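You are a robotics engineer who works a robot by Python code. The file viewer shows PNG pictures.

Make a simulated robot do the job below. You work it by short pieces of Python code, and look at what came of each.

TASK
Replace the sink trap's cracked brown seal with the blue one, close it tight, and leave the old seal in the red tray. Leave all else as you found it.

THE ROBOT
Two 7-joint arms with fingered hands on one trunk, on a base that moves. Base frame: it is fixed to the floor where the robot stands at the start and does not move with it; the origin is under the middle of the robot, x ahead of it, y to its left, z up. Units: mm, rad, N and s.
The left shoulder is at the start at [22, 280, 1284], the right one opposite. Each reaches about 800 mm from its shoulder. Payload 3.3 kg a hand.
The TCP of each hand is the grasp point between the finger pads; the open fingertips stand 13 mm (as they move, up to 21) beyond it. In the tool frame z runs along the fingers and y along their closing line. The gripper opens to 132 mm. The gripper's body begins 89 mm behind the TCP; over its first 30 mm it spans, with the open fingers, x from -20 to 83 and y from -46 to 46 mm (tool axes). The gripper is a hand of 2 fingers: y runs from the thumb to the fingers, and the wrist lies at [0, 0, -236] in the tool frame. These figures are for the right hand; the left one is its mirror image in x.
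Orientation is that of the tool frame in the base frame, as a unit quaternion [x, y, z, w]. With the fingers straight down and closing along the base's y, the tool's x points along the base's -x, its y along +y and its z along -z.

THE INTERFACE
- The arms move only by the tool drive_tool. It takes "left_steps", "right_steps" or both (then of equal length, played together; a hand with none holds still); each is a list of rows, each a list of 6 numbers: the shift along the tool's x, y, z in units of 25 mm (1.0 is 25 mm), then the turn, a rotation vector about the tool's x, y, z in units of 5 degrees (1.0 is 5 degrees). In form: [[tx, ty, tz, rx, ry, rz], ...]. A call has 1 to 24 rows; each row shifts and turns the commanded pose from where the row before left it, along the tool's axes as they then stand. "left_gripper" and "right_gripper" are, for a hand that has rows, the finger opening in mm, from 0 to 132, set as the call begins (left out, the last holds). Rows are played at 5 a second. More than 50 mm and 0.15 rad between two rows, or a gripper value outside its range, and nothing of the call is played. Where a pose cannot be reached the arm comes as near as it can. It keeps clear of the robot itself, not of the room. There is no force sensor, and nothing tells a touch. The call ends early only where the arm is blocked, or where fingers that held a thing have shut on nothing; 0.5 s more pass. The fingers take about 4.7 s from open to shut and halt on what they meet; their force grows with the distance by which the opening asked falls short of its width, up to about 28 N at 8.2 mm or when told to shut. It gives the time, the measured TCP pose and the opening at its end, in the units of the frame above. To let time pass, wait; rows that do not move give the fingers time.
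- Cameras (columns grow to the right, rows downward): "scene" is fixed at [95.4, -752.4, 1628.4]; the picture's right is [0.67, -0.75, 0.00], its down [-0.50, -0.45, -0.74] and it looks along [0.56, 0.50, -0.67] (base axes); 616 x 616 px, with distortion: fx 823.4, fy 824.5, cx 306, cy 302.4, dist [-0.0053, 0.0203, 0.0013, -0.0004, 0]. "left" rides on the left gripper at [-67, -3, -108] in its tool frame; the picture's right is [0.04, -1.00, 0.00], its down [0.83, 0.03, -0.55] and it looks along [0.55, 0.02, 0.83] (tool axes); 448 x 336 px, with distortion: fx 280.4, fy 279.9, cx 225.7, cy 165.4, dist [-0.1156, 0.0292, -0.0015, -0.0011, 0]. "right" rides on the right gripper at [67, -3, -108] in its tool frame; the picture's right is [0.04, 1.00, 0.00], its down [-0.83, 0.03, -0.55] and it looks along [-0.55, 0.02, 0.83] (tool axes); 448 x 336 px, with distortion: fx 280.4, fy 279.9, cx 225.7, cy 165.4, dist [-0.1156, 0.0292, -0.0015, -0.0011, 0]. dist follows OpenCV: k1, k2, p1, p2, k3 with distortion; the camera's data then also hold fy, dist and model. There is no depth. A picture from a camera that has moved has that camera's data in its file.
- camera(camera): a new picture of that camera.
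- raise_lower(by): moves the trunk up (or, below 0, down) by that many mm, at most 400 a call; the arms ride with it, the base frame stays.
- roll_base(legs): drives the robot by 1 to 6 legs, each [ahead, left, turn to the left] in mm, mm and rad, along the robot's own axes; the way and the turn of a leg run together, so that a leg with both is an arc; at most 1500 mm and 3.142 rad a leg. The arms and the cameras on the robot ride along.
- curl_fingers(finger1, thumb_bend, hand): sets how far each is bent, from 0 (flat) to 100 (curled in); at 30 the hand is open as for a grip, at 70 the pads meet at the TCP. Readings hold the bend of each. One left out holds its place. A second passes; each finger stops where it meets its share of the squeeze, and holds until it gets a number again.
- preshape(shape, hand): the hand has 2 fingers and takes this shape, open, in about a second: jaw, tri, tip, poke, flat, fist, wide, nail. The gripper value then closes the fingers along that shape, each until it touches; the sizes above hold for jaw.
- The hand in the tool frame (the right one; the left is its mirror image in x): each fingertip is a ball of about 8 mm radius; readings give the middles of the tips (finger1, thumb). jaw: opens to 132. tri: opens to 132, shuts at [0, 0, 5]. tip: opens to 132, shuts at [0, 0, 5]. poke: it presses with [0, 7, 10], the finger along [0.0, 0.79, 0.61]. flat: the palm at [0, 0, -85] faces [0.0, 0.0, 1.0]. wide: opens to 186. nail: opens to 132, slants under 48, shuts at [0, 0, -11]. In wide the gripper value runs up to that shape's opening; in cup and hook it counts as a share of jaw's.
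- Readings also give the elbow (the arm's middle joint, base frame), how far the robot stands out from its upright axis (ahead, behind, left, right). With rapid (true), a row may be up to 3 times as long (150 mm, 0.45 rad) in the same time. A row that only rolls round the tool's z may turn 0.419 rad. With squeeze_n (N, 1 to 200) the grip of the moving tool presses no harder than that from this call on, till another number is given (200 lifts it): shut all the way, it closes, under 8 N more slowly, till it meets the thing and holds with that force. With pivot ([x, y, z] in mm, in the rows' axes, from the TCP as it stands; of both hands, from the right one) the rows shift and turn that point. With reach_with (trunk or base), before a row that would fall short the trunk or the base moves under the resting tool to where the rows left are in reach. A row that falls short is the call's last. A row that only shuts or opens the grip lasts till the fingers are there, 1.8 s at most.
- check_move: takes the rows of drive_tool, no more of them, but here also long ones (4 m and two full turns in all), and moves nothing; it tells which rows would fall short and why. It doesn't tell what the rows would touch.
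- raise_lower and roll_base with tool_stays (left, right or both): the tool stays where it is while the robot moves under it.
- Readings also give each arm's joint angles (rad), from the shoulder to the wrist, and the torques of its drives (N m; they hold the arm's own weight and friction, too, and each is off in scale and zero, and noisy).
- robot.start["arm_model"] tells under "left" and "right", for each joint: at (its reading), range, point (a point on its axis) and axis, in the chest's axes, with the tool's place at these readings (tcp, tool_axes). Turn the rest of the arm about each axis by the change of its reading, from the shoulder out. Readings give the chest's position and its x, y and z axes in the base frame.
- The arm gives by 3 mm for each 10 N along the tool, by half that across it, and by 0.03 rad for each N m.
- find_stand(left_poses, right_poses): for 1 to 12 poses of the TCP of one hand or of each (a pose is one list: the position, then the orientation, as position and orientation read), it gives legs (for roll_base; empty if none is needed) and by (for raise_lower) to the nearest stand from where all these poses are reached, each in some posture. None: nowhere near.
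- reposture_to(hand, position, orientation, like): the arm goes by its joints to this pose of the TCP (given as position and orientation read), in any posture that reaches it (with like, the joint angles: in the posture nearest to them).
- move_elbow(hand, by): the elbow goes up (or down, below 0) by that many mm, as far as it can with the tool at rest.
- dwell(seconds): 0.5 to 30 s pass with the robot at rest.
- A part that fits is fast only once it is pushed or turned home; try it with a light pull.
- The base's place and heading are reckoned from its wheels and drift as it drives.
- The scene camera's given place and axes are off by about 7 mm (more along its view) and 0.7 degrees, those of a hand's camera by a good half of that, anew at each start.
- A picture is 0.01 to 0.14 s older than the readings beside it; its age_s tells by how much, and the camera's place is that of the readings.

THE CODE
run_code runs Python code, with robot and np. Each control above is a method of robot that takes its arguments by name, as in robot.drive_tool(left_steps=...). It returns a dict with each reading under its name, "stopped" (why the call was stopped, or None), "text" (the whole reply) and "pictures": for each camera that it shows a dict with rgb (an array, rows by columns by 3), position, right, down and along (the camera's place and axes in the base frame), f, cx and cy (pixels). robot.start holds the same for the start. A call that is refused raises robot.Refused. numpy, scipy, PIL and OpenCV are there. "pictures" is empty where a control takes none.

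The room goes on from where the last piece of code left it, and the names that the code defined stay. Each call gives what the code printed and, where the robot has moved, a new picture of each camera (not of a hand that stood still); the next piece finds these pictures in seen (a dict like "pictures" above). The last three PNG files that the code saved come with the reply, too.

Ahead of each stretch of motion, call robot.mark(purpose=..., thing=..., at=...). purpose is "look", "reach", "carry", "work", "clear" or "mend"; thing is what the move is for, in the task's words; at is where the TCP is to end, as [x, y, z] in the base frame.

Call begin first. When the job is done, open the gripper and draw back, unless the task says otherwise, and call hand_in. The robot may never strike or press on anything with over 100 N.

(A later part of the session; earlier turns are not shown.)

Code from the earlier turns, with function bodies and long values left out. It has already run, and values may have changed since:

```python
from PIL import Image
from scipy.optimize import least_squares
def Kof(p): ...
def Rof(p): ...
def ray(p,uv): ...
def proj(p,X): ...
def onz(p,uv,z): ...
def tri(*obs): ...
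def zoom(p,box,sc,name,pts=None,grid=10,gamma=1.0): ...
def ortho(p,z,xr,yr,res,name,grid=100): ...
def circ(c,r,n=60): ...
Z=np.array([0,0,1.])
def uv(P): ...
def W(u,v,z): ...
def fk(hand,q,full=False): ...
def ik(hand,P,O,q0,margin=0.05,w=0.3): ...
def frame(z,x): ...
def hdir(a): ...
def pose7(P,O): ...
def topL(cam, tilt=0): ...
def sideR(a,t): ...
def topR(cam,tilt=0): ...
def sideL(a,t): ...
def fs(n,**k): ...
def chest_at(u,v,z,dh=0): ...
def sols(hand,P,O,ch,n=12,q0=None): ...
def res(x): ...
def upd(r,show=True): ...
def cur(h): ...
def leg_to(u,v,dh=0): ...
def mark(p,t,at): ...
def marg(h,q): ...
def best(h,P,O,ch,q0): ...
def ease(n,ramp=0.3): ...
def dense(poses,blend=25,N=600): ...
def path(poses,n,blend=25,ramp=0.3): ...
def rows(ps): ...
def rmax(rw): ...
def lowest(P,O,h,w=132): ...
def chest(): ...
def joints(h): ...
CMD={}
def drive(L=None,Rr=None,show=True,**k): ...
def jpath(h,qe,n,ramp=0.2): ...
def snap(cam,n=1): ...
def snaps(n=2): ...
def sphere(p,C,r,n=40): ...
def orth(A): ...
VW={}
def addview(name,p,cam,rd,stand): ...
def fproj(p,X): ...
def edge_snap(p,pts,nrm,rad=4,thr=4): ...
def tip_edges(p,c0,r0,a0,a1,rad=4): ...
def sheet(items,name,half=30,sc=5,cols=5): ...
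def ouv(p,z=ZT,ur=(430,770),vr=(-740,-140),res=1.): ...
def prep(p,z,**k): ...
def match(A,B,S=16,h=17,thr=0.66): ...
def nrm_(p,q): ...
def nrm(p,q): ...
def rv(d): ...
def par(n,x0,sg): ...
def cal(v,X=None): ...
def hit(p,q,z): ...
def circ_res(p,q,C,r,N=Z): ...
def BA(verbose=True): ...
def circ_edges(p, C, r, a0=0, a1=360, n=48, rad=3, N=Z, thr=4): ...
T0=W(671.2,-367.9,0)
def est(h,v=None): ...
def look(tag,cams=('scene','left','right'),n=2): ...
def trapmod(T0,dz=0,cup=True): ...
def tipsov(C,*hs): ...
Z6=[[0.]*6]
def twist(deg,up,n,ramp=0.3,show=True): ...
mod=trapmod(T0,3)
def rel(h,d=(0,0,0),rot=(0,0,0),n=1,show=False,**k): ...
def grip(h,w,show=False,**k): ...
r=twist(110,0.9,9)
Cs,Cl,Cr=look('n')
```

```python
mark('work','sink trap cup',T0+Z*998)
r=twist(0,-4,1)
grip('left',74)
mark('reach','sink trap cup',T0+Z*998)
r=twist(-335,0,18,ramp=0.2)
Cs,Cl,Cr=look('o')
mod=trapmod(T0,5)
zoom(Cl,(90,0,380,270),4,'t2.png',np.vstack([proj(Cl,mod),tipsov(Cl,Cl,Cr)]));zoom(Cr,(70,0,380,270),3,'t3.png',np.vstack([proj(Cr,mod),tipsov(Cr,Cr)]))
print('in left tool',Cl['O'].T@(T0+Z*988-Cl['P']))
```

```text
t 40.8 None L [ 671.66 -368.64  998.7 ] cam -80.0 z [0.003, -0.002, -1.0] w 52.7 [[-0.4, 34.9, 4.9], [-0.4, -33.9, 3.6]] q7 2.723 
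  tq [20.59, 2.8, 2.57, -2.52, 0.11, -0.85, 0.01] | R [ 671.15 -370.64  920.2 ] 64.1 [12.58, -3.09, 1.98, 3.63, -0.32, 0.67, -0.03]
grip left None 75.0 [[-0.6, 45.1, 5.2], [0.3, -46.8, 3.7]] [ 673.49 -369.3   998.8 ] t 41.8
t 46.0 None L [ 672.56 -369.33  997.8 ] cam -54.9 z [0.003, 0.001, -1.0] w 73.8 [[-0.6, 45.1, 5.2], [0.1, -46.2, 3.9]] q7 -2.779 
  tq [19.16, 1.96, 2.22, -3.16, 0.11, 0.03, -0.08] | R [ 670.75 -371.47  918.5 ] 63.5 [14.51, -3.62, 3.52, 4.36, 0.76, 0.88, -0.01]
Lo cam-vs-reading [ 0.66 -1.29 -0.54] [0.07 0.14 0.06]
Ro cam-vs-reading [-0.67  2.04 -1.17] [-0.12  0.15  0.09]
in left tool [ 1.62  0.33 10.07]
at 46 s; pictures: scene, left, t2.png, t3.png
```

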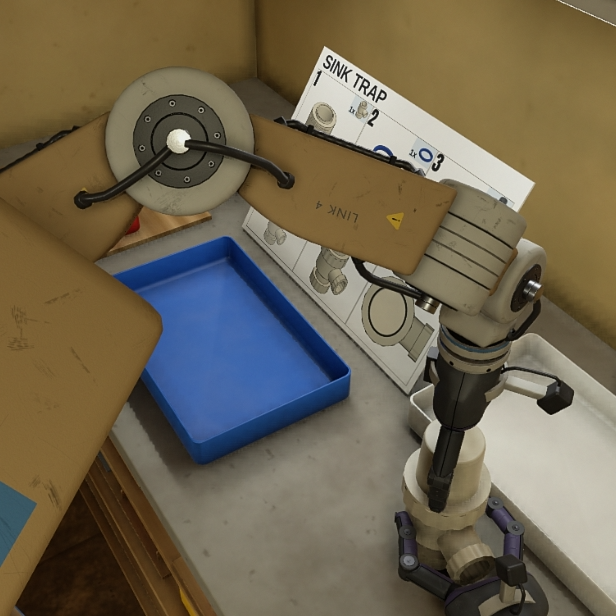

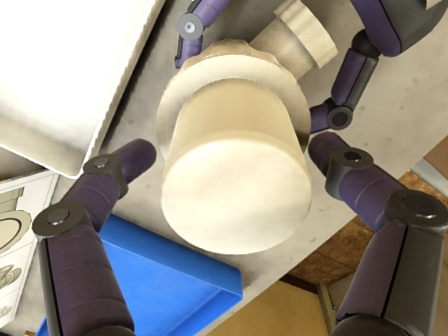

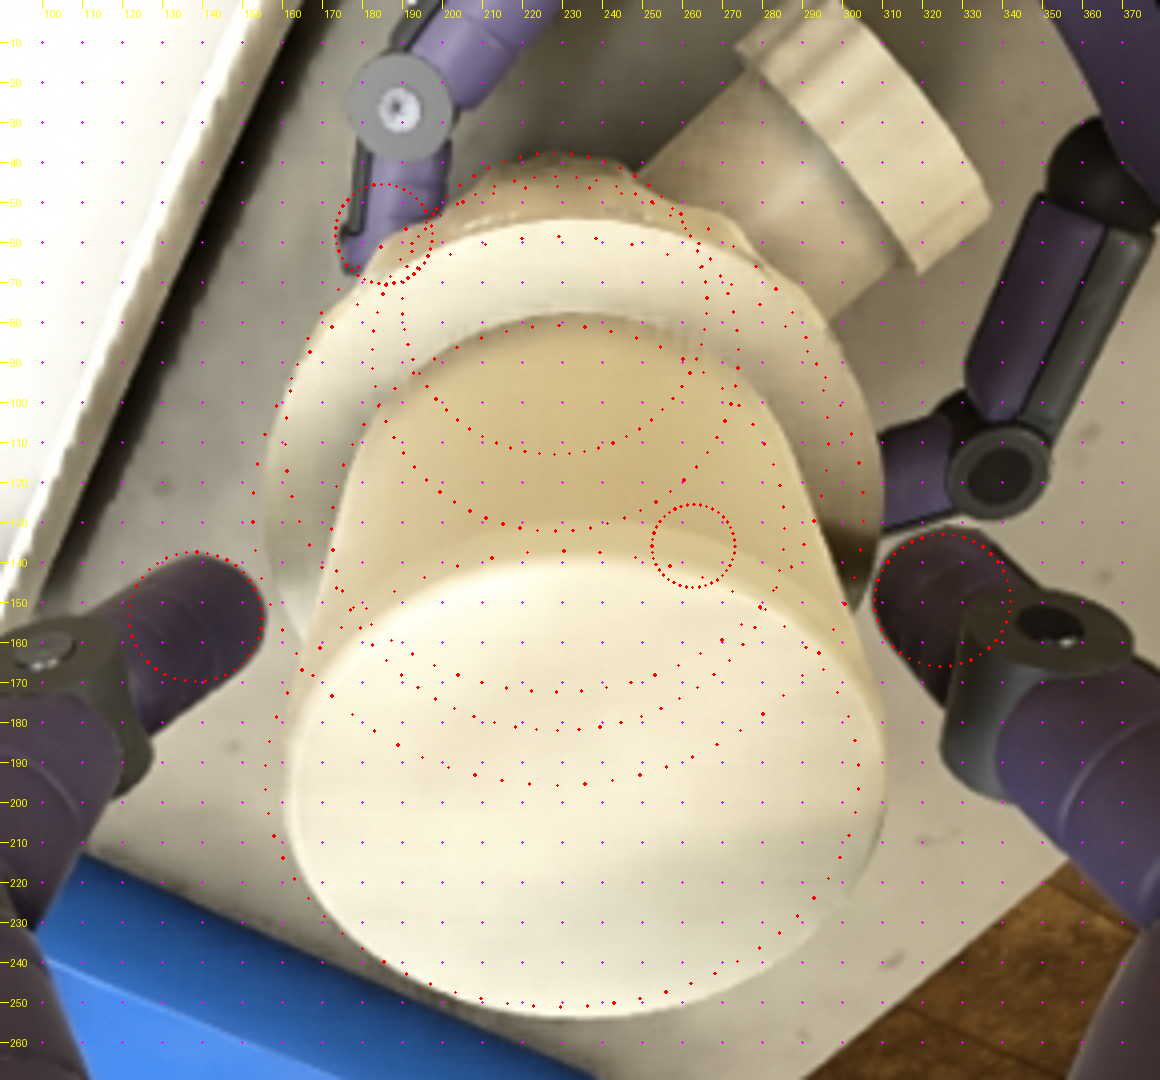

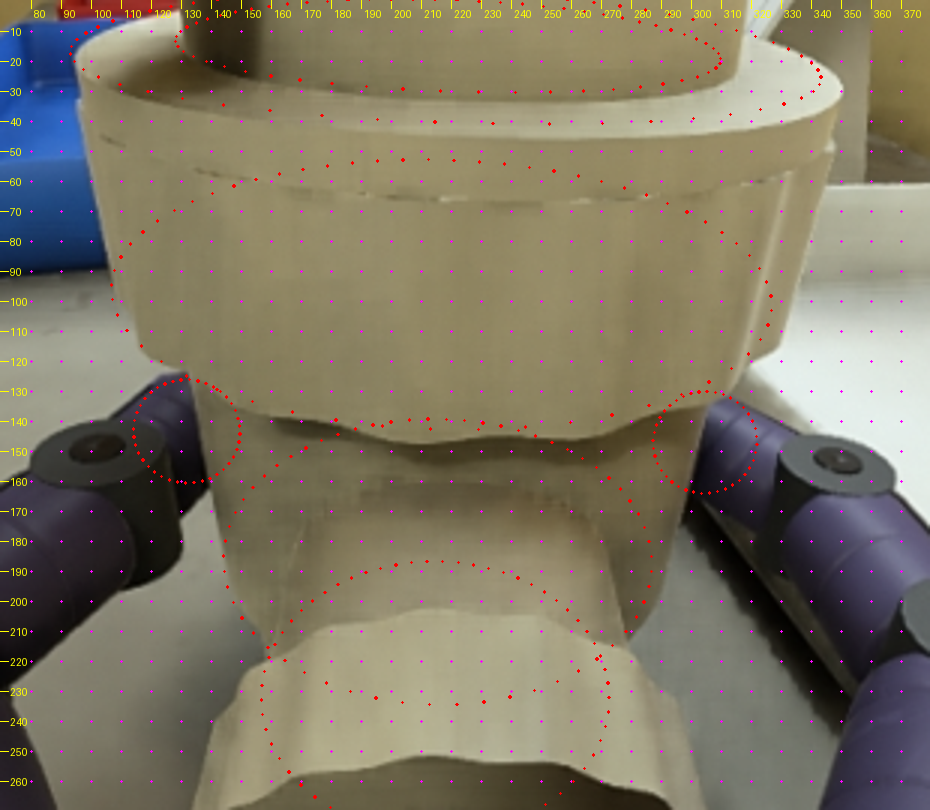

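```python
mark('reach','sink trap cup',T0+Z*998)
rel('left',(0.3,-1.5,0.0),left_gripper=0);grip('left',0)
mark('work','sink trap cup',T0+Z*1003)
r=twist(170,4.6,13)
Cs,Cl,Cr=look('p')
zoom(Cr,(70,0,380,270),3,'t3.png',proj(cal('Ro'),mod))
```

```text
grip left None 52.9 [[0.4, 35.1, 4.7], [0.0, -35.3, 4.0]] [ 671.38 -367.99  998.6 ] t 48.0
t 51.0 None L [ 672.52 -371.1  1000.6 ] cam 115.2 z [-0.0, 0.004, -1.0] w 52.9 [[0.4, 35.1, 4.7], [0.0, -35.3, 4.0]] q7 -0.106 
  tq [23.88, 2.5, 3.3, -3.34, -0.01, -0.23, 0.01] | R [ 671.69 -371.11  919.7 ] 63.6 [11.83, -1.91, 2.23, 3.34, 0.04, 0.07, -0.02]
Lp cam-vs-reading [-1.11 -0.44  0.32] [ 0.01  0.14 -0.01]
Rp cam-vs-reading [-0.76 -0.54  0.01] [-0.04 -0.11 -0.06]
at 51 s; pictures: scene, left, t3.png
```

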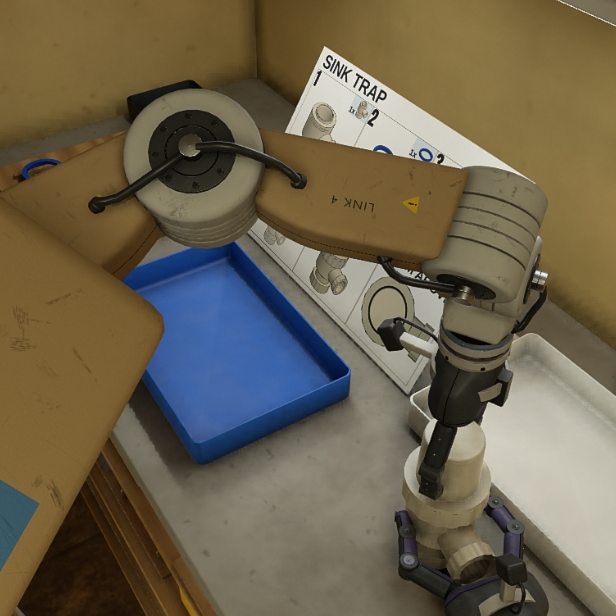

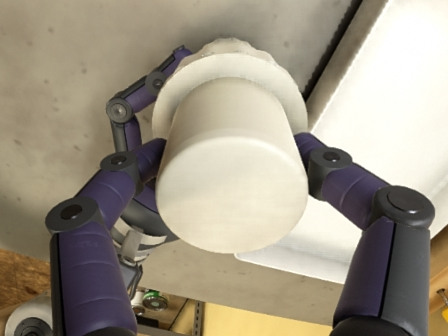

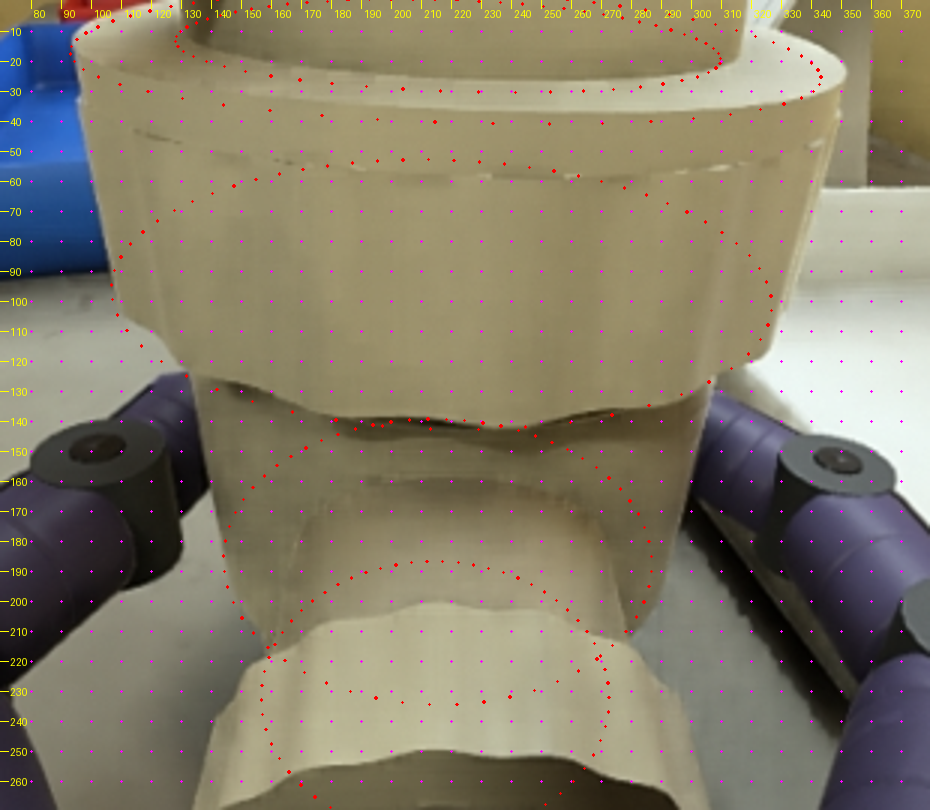

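```python
mark('work','sink trap cup',T0+Z*1004)
r=twist(165,1.3,12)
Cs,Cl,Cr=look('q')
ims=[VW['R'+k]['rgb'][0:230,85:365] for k in 'gilopq']
Image.fromarray(np.vstack([np.hstack(ims[:3]),np.hstack(ims[3:])])).resize((1680,920),Image.BICUBIC).save('t3.png')
```

```text
t 53.6 None L [ 671.98 -369.07 1001.1 ] cam -80.0 z [0.001, -0.003, -1.0] w 52.9 [[0.4, 35.1, 4.7], [0.0, -35.3, 4.0]] q7 2.744 
  tq [24.38, 2.08, 4.38, -3.31, 0.49, -0.31, 0.0] | R [ 671.89 -371.48  919.5 ] 63.6 [11.86, -2.49, 1.54, 3.1, -0.35, 0.17, -0.13]
Lq cam-vs-reading [-0.61 -0.3  -1.29] [-0.15  0.06 -0.09]
Rq cam-vs-reading [-1.11  0.16 -1.15] [ 0.04 -0.05  0.1 ]
at 54 s; pictures: scene, right, left, t3.png
```

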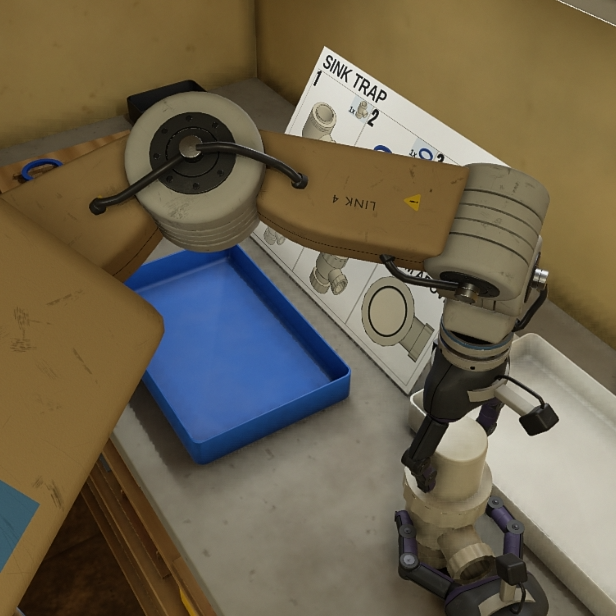

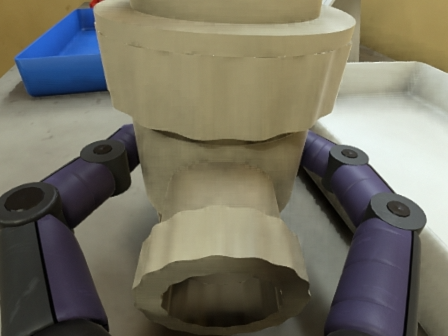

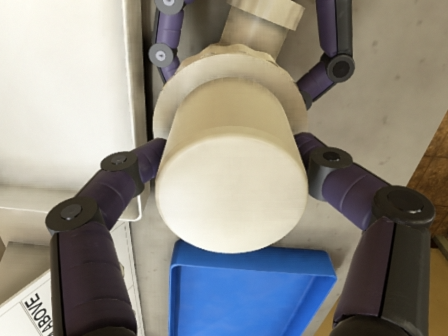

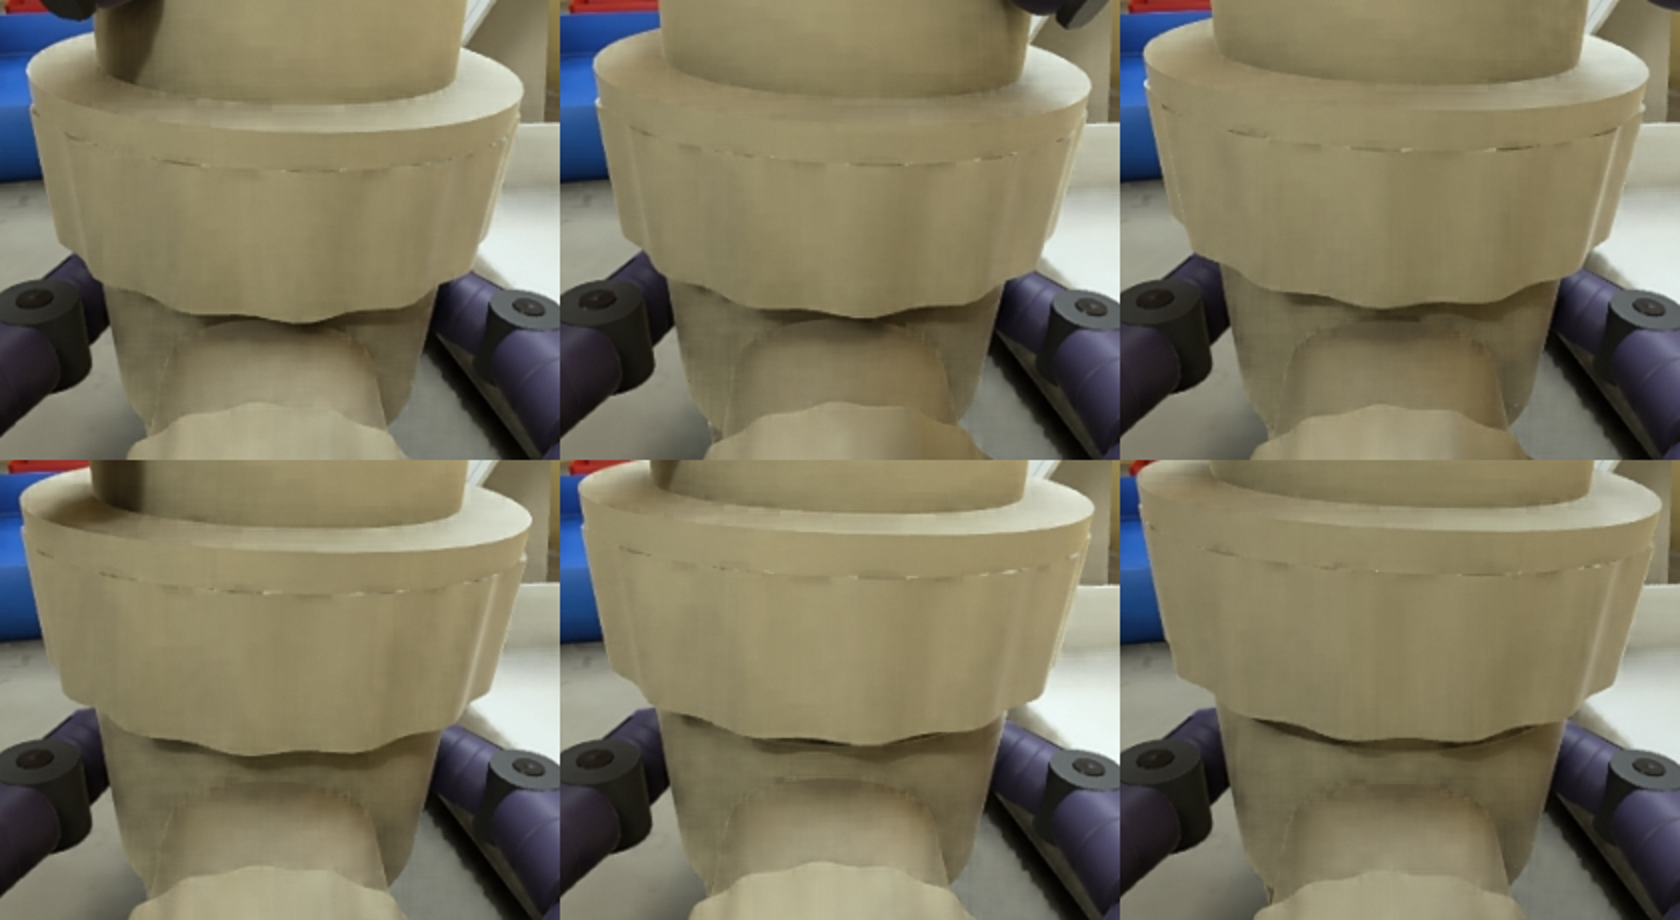

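```python
def cupfit(C,show=None,z0=None):
    # cup top outline in the left hand's own camera -> centre in the tool frame
    Pt,Ot=C['P'],C['O'];x=np.array([0,-0.5,-32.0]) if z0 is None else np.array(z0,float)
    for rad in(7,3):
        e=circ_edges(C,Pt+Ot@x,28.4,-95,95,50,rad,N=-Ot[:,2],thr=5)
        rr=least_squares(lambda y:circ_res(C,e,Pt+Ot@y,28.4,-Ot[:,2]),x,loss='cauchy',f_scale=.5);x=rr.x
    if show: zoom(C,(90,0,380,270),3,show,e)
    return x
for k in 'fgijlmnopq': print(k,cupfit(cal('L'+k)))
mark('work','sink trap cup',T0+Z*1001)
r=twist(0,-3.2,1)
grip('left',74)
mark('reach','sink trap cup',T0+Z*1001)
r=twist(-335,0,18,ramp=0.2)
Cs,Cl,Cr=look('r');print(cupfit(Cl,'t2.png'))
```

```text
f [  1.94  -0.2  -30.48]
g [ -0.13   0.09 -34.76]
i [  0.33  -0.59 -32.52]
j [  1.12  -0.33 -33.09]
l [ -0.06  -2.01 -31.05]
m [  1.27   0.46 -32.48]
n [  1.74   0.34 -33.04]
o [  1.77  -1.54 -32.17]
p [  0.21  -0.26 -33.12]
q [ -0.27   0.04 -33.56]
t 54.2 None L [ 671.72 -369.66 1001.1 ] cam -80.3 z [0.002, -0.004, -1.0] w 52.9 [[0.4, 35.1, 4.7], [0.0, -35.3, 4.0]] q7 2.742 
  tq [21.88, 1.42, 3.54, -2.81, 0.72, -0.21, -0.06] | R [ 671.16 -371.46  918.7 ] 63.6 [12.48, -3.31, 1.74, 3.6, -0.26, 0.4, -0.09]
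grip left None 74.0 [[0.4, 44.7, 4.6], [-0.2, -45.9, 3.9]] [ 671.19 -369.59 1001.3 ] t 56.1
t 60.3 None L [ 671.35 -371.   1000.1 ] cam -55.0 z [0.002, -0.001, -1.0] w 74.0 [[0.4, 44.7, 4.6], [-0.2, -45.9, 3.9]] q7 -2.761 
  tq [19.31, 2.05, 2.36, -3.21, 0.02, 0.01, -0.09] | R [ 670.92 -371.32  918.5 ] 63.5 [13.22, -2.34, 3.04, 4.16, 0.52, 0.52, -0.01]
Lr cam-vs-reading [ 2.29 -0.01 -0.52] [ 0.04  0.02 -0.16]
Rr cam-vs-reading [-0.18 -0.13  0.  ] [-0.21  0.05  0.03]
[  1.41  -0.44 -32.63]
at 60 s; pictures: scene, right, left, t2.png
```

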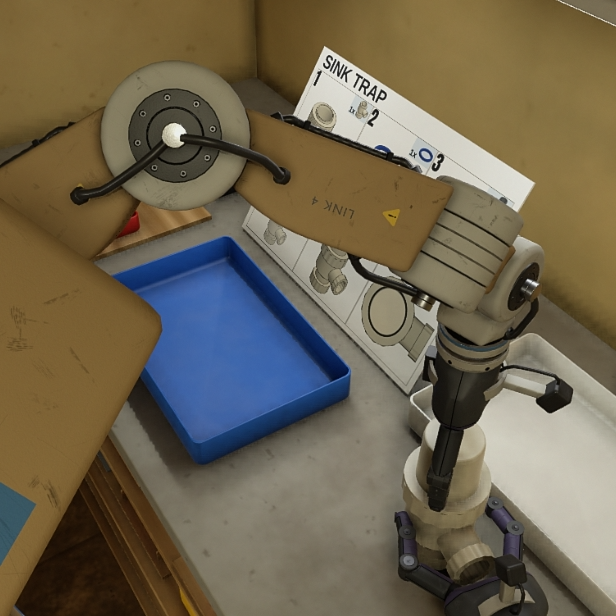

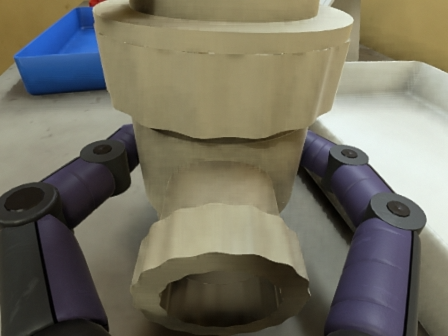

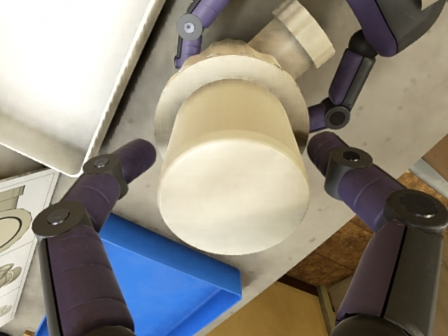

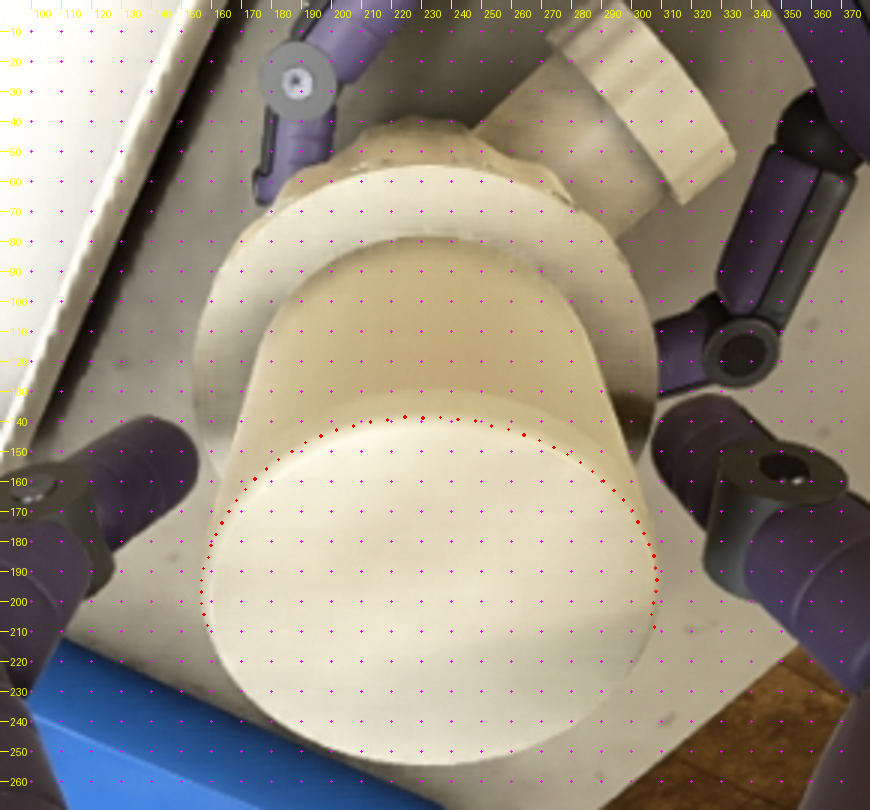

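```python
mark('reach','sink trap cup',T0+Z*1001)
grip('left',0)
mark('work','sink trap cup',T0+Z*1006)
r=twist(200,5.0,14)
Cs,Cl,Cr=look('s')
ims=[VW['R'+k]['rgb'][0:230,85:365] for k in 'qrs']
Image.fromarray(np.hstack(ims)).resize((1680,460),Image.BICUBIC).save('t3.png')
```

```text
grip left None 52.9 [[0.0, 35.0, 5.6], [-0.5, -35.0, 4.5]] [ 669.82 -369.13  999.2 ] t 62.3
t 65.5 None L [ 672.22 -369.22 1005.7 ] cam 144.9 z [0.007, 0.003, -1.0] w 52.9 [[0.0, 35.0, 5.6], [-0.5, -35.0, 4.5]] q7 0.429 
  tq [20.49, 1.3, 3.06, -2.59, 0.0, 0.0, -0.03] | R [ 670.67 -371.18  918.5 ] 63.5 [13.67, -2.8, 2.95, 3.49, 0.5, 0.49, -0.02]
Ls cam-vs-reading [-0.08  0.28  0.58] [-0.05 -0.02 -0.12]
Rs cam-vs-reading [-0.16 -0.02 -0.02] [-0.15 -0.01  0.06]
at 65 s; pictures: scene, left, t3.png
```

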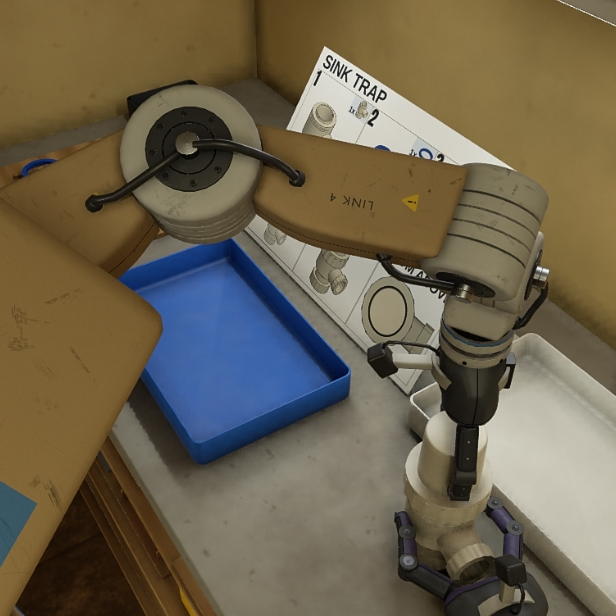

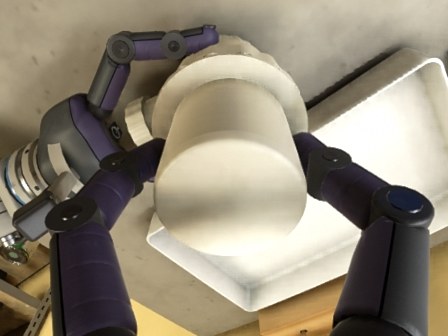

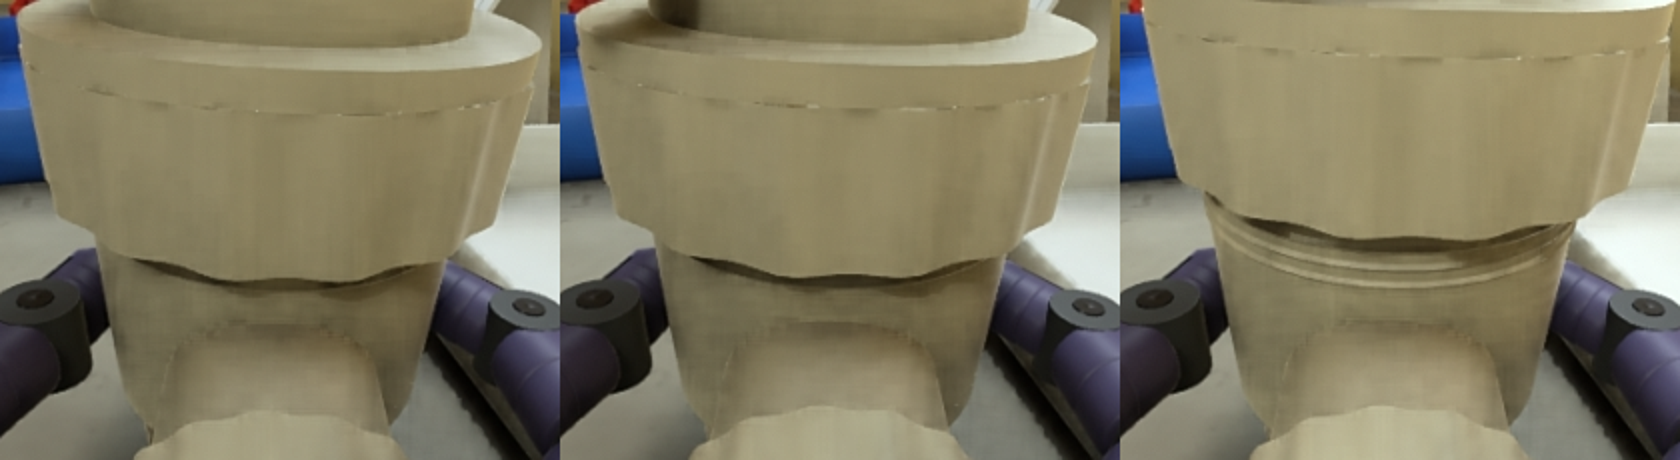

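```python
P,O=cal('Ls')['P'],cal('Ls')['O'];print(uv(P))
T1=W(671.0,-369.3,0)
pl=path([(P,O),(T1+Z*1030,topL(145)),(T1+Z*1086,topL(150))],10)
mark('carry','sink trap cup',pl[-1][0])
r=drive(L=pl)
Cs,Cl,Cr=look('t')
zoom(Cr,(70,0,380,200),4,'t3.png');zoom(Cs,(380,350,520,600),5,'t.png')
```

```text
[ 672.11 -369.31 1005.41]
t 68.4 stopped: None
  left uvz [ 672.81 -369.47 1086.4 ] z [0.001, -0.004, -1.0] x [0.865, -0.502, 0.003] w 52.9 tips [[0.0, 35.0, 5.6], [-0.5, -35.0, 4.5]] 
     q [2.173, -0.15, -2.342, 0.911, -1.253, 0.969, 0.464] tq [19.35, 3.17, 2.33, -2.87, 0.0, -0.03, -0.02] el [ 457.02 -277.21 1376.2 ]
  right uvz [ 670.8  -371.25  918.5 ] z [0.253, 0.965, -0.07] x [0.019, 0.067, 0.998] w 63.5 tips [[0.0, 39.8, 5.2], [-0.6, -40.9, 4.3]] 
     q [0.773, 0.017, -0.967, 0.836, -0.51, 0.45, 1.979] tq [13.64, -2.33, 3.24, 3.92, 0.6, 0.48, -0.01] el [ 420.11 -758.46 1031.1 ]
  base uv [ 187.68 -495.79] dh -0.13 chest [ 192.71 -496.42 1234.3 ]
Lt cam-vs-reading [-1.16  1.09  0.2 ] [-0.16 -0.04 -0.02]
Rt cam-vs-reading [-0.16 -0.04  0.05] [0.02 0.05 0.01]
at 68 s; pictures: scene, left, t3.png, t.png
```

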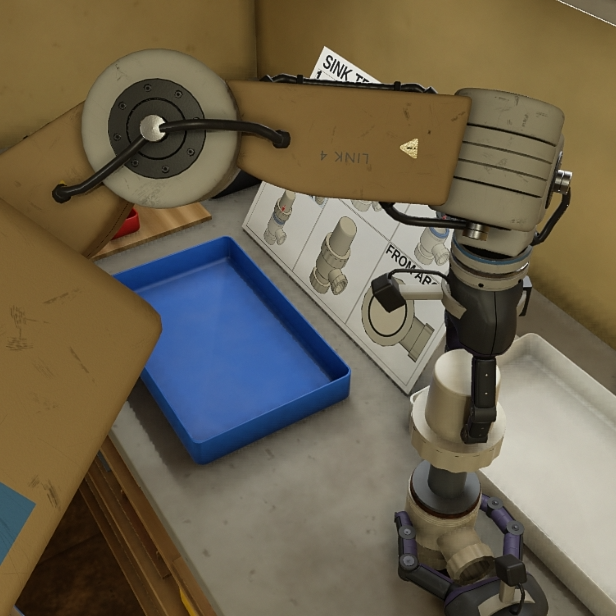

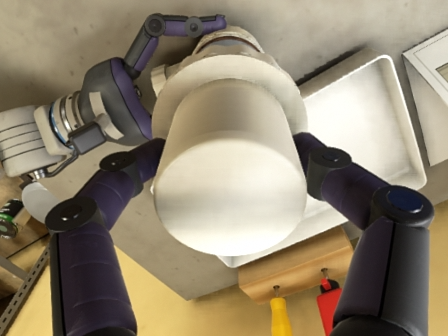

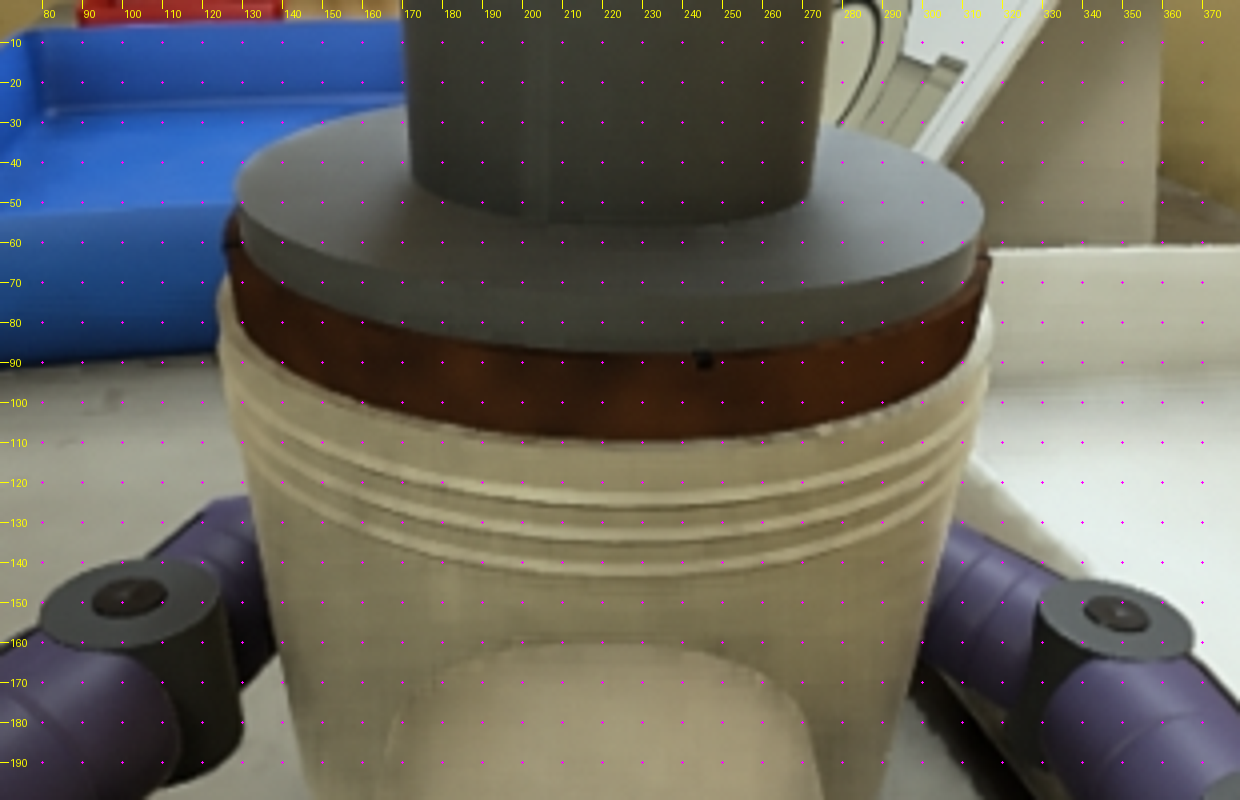

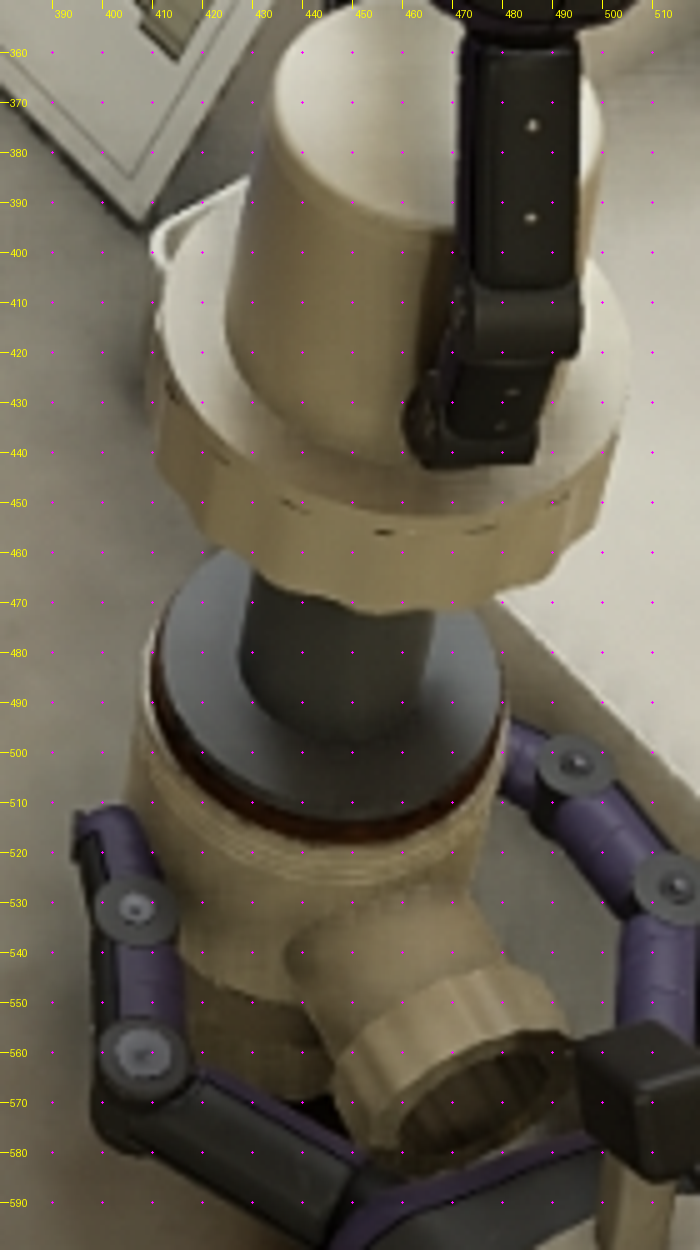

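```python
def here(v): p=cal(v);return p['P'],p['O']
CUP=W(535,-290,0)
pl=path([here('Lt'),(W(640,-351,1086),topL(155)),(W(560,-305,1030),topL(163)),(CUP+Z*970,topL(165)),(CUP+Z*910,topL(165))],18,blend=35,ramp=0.35)
print(rmax(rows(pl)),robot.check_move(left_steps=rows(pl))['text'][:60])
mark('carry','sink trap cup',pl[-1][0])
r=drive(L=pl)
Cs,Cl,Cr=look('u')
m2=trapmod(Cl['P']*[1,1,0],860.5-942.5)[120:]
zoom(Cl,(90,0,380,270),3,'t2.png',proj(Cl,m2));zoom(Cs,(220,380,520,600),5,'t.png',proj(Cs,m2))
```

```text
(np.float64(20.23501164923405), np.float64(0.030662321303843026)) every row is in reach
left fingertips at the last pose, as n
t 72.5 stopped: None
  left uvz [ 531.4  -288.14  909.3 ] z [-0.004, 0.002, -1.0] x [0.965, -0.262, -0.004] w 52.9 tips [[0.0, 35.0, 5.6], [-0.5, -35.0, 4.5]] 
     q [1.908, 0.431, -2.11, 2.005, -1.093, 0.101, 1.257] tq [16.14, -0.37, 4.74, -0.69, 0.27, -0.04, -0.07] el [ 476.67 -116.53 1305.3 ]
  right uvz [ 671.34 -371.73  918.9 ] z [0.253, 0.965, -0.07] x [0.019, 0.067, 0.998] w 63.5 tips [[0.1, 38.9, 3.9], [0.4, -41.8, 3.7]] 
     q [0.773, 0.019, -0.965, 0.838, -0.511, 0.449, 1.981] tq [13.83, -3.41, 2.78, 3.71, 0.4, 0.61, -0.02] el [ 420.11 -758.46 1031.1 ]
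  base uv [ 187.68 -495.79] dh -0.13 chest [ 193.39 -495.1  1232.7 ]
Lu cam-vs-reading [-1.21  0.53  0.63] [-0.06  0.06  0.01]
Ru cam-vs-reading [-0.5  -0.73  0.66] [-0.01  0.01  0.04]
at 72 s; pictures: scene, left, t2.png, t.png
```

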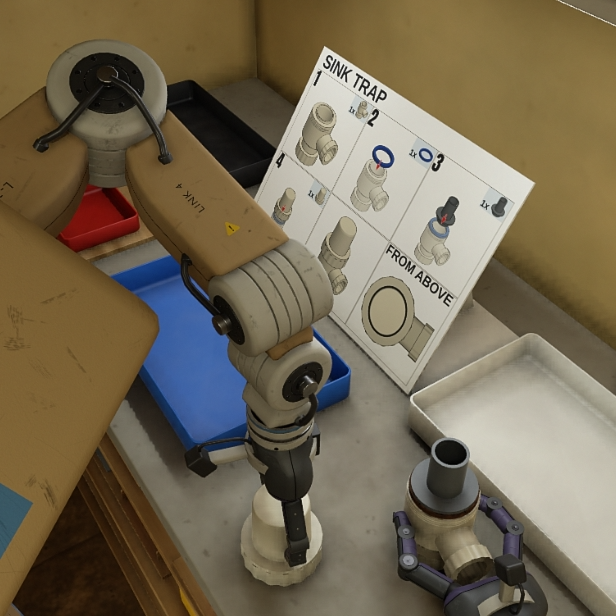

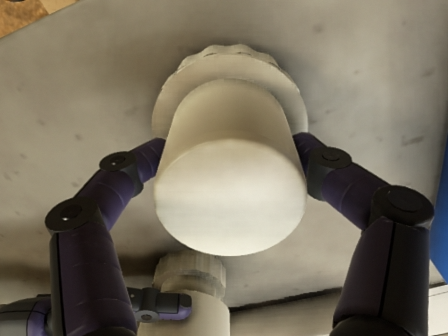

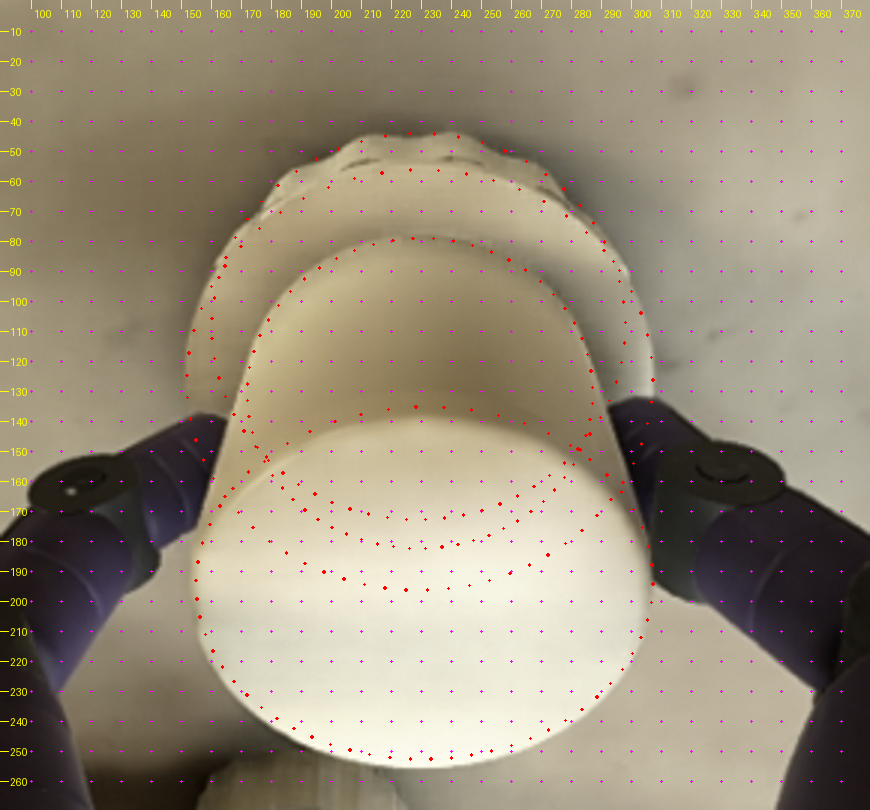

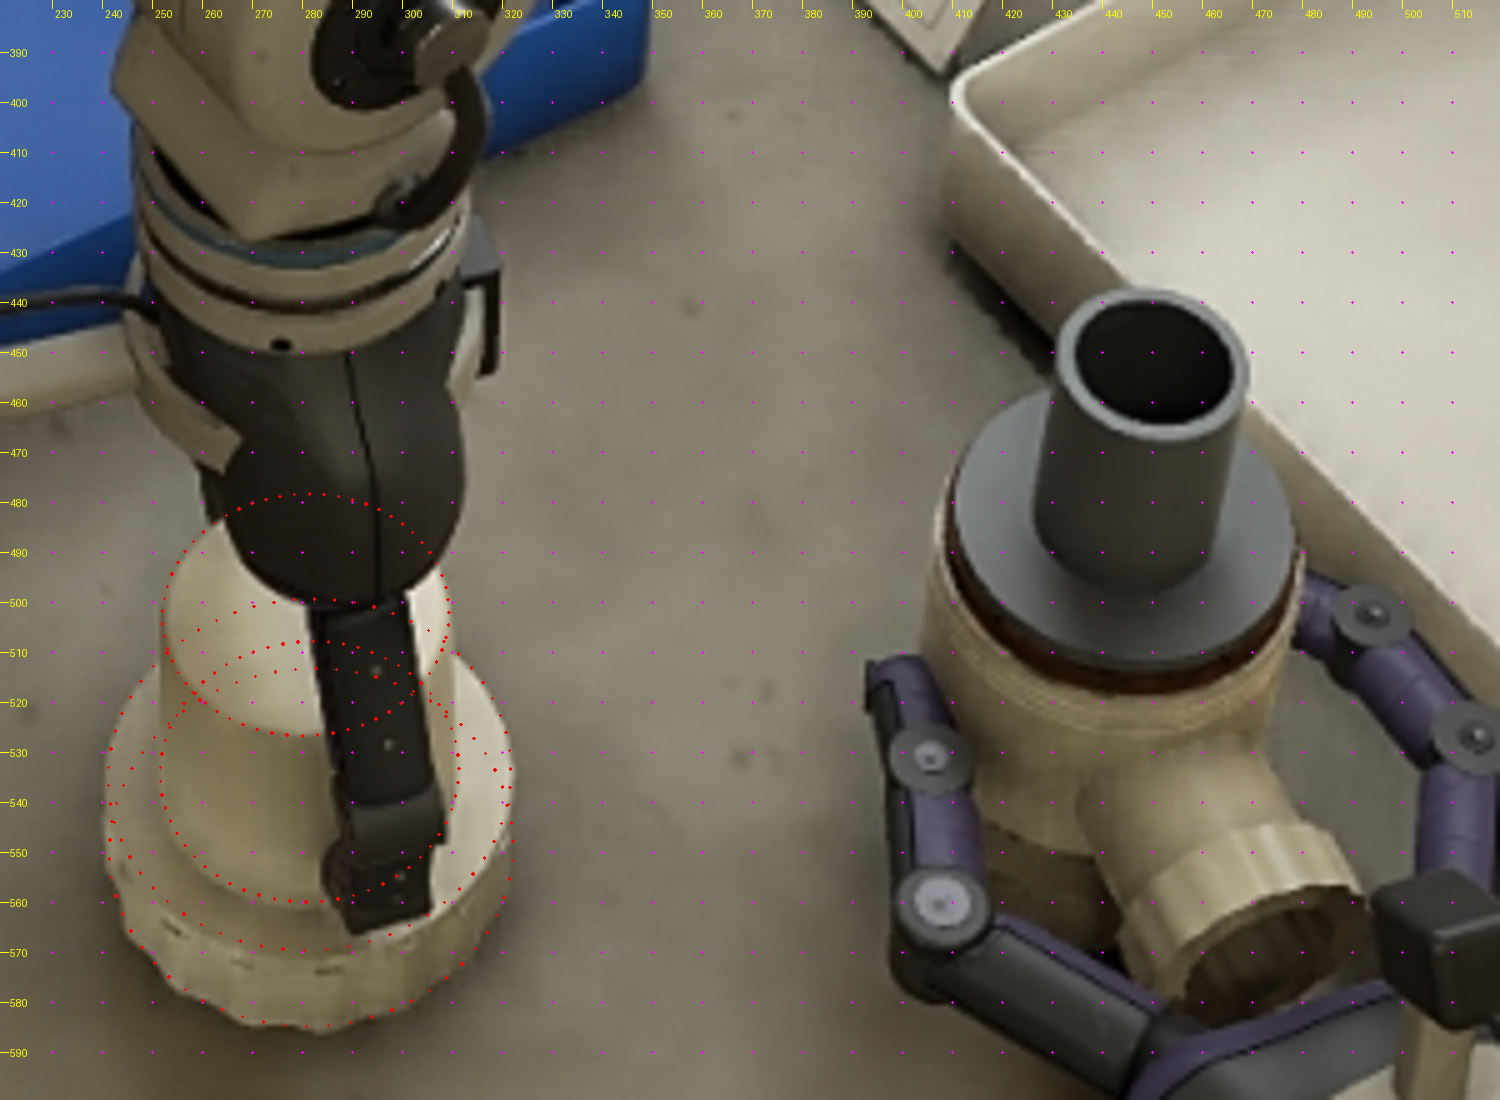

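```python
CUP=cal('Lu')['P']*[1,1,0];print(uv(CUP))
def onaxis(C,q,A):
    o,d=ray(C,q);t=((A-o)[:2]@d[:2])/(d[:2]@d[:2]);return o+t*d
print('tube top',uv(onaxis(Cs,(450,452.3),T1)))
mark('clear','sink trap cup',CUP+Z*985)
grip('left',72)
pl=path([cur('left'),(CUP+Z*1000,topL(165)),(W(600,-329,1045),topL(165)),(W(655,-360,1045),topL(165)),(T1+Z*1030,topL(165))],14,blend=30)
mark('reach','inner tube',pl[-1][0])
r=drive(L=pl)
Cs,Cl,Cr=look('v')
def tubemod(A,dz=0): return np.vstack([circ(A+Z*(z+dz),r) for z,r in[(1008,17.5),(965,17.5),(965,33),(961.7,33)]])
def seatmod(A): return np.vstack([circ(A+Z*z,r) for z,r in[(955.5,34),(955.5,35.6)]])
m2=np.vstack([tubemod(T1),seatmod(T1)])
zoom(Cl,(140,20,320,200),5,'t2.png',proj(Cl,m2));zoom(Cr,(100,0,340,160),5,'t3.png',proj(Cr,m2))
```

```text
[ 530.74 -288.24    0.  ]
tube top [ 670.2  -368.38 1008.94]
grip left None 72.3 [[0.3, 44.1, 4.4], [-0.5, -44.9, 4.2]] [ 532.41 -289.63  908.6 ] t 74.1
t 78.1 stopped: None
  left uvz [ 673.2  -368.23 1030.1 ] z [-0.0, 0.002, -1.0] x [0.968, -0.252, -0.001] w 72.3 tips [[0.3, 44.1, 4.4], [-0.5, -44.9, 4.2]] 
     q [2.054, -0.091, -2.238, 0.981, -1.232, 0.768, 0.794] tq [20.34, 2.27, 2.84, -2.25, 0.11, -0.06, -0.09] el [ 472.94 -263.48 1347.6 ]
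  right uvz [ 671.39 -371.92  918.9 ] z [0.25, 0.966, -0.071] x [0.02, 0.068, 0.997] w 63.5 tips [[-0.3, 37.8, 4.3], [0.4, -41.8, 3.7]] 
     q [0.773, 0.017, -0.967, 0.838, -0.511, 0.449, 1.979] tq [13.67, -2.68, 3.13, 3.59, 0.62, 0.53, -0.02] el [ 420.11 -758.46 1031.1 ]
  base uv [ 187.68 -495.79] dh -0.13 chest [ 193.76 -495.31 1233.4 ]
Lv cam-vs-reading [ 0.41  0.93 -1.43] [-0.06  0.05 -0.07]
Rv cam-vs-reading [-0.53 -0.74  0.63] [-0.17  0.12  0.02]
at 78 s; pictures: scene, left, t2.png, t3.png
```

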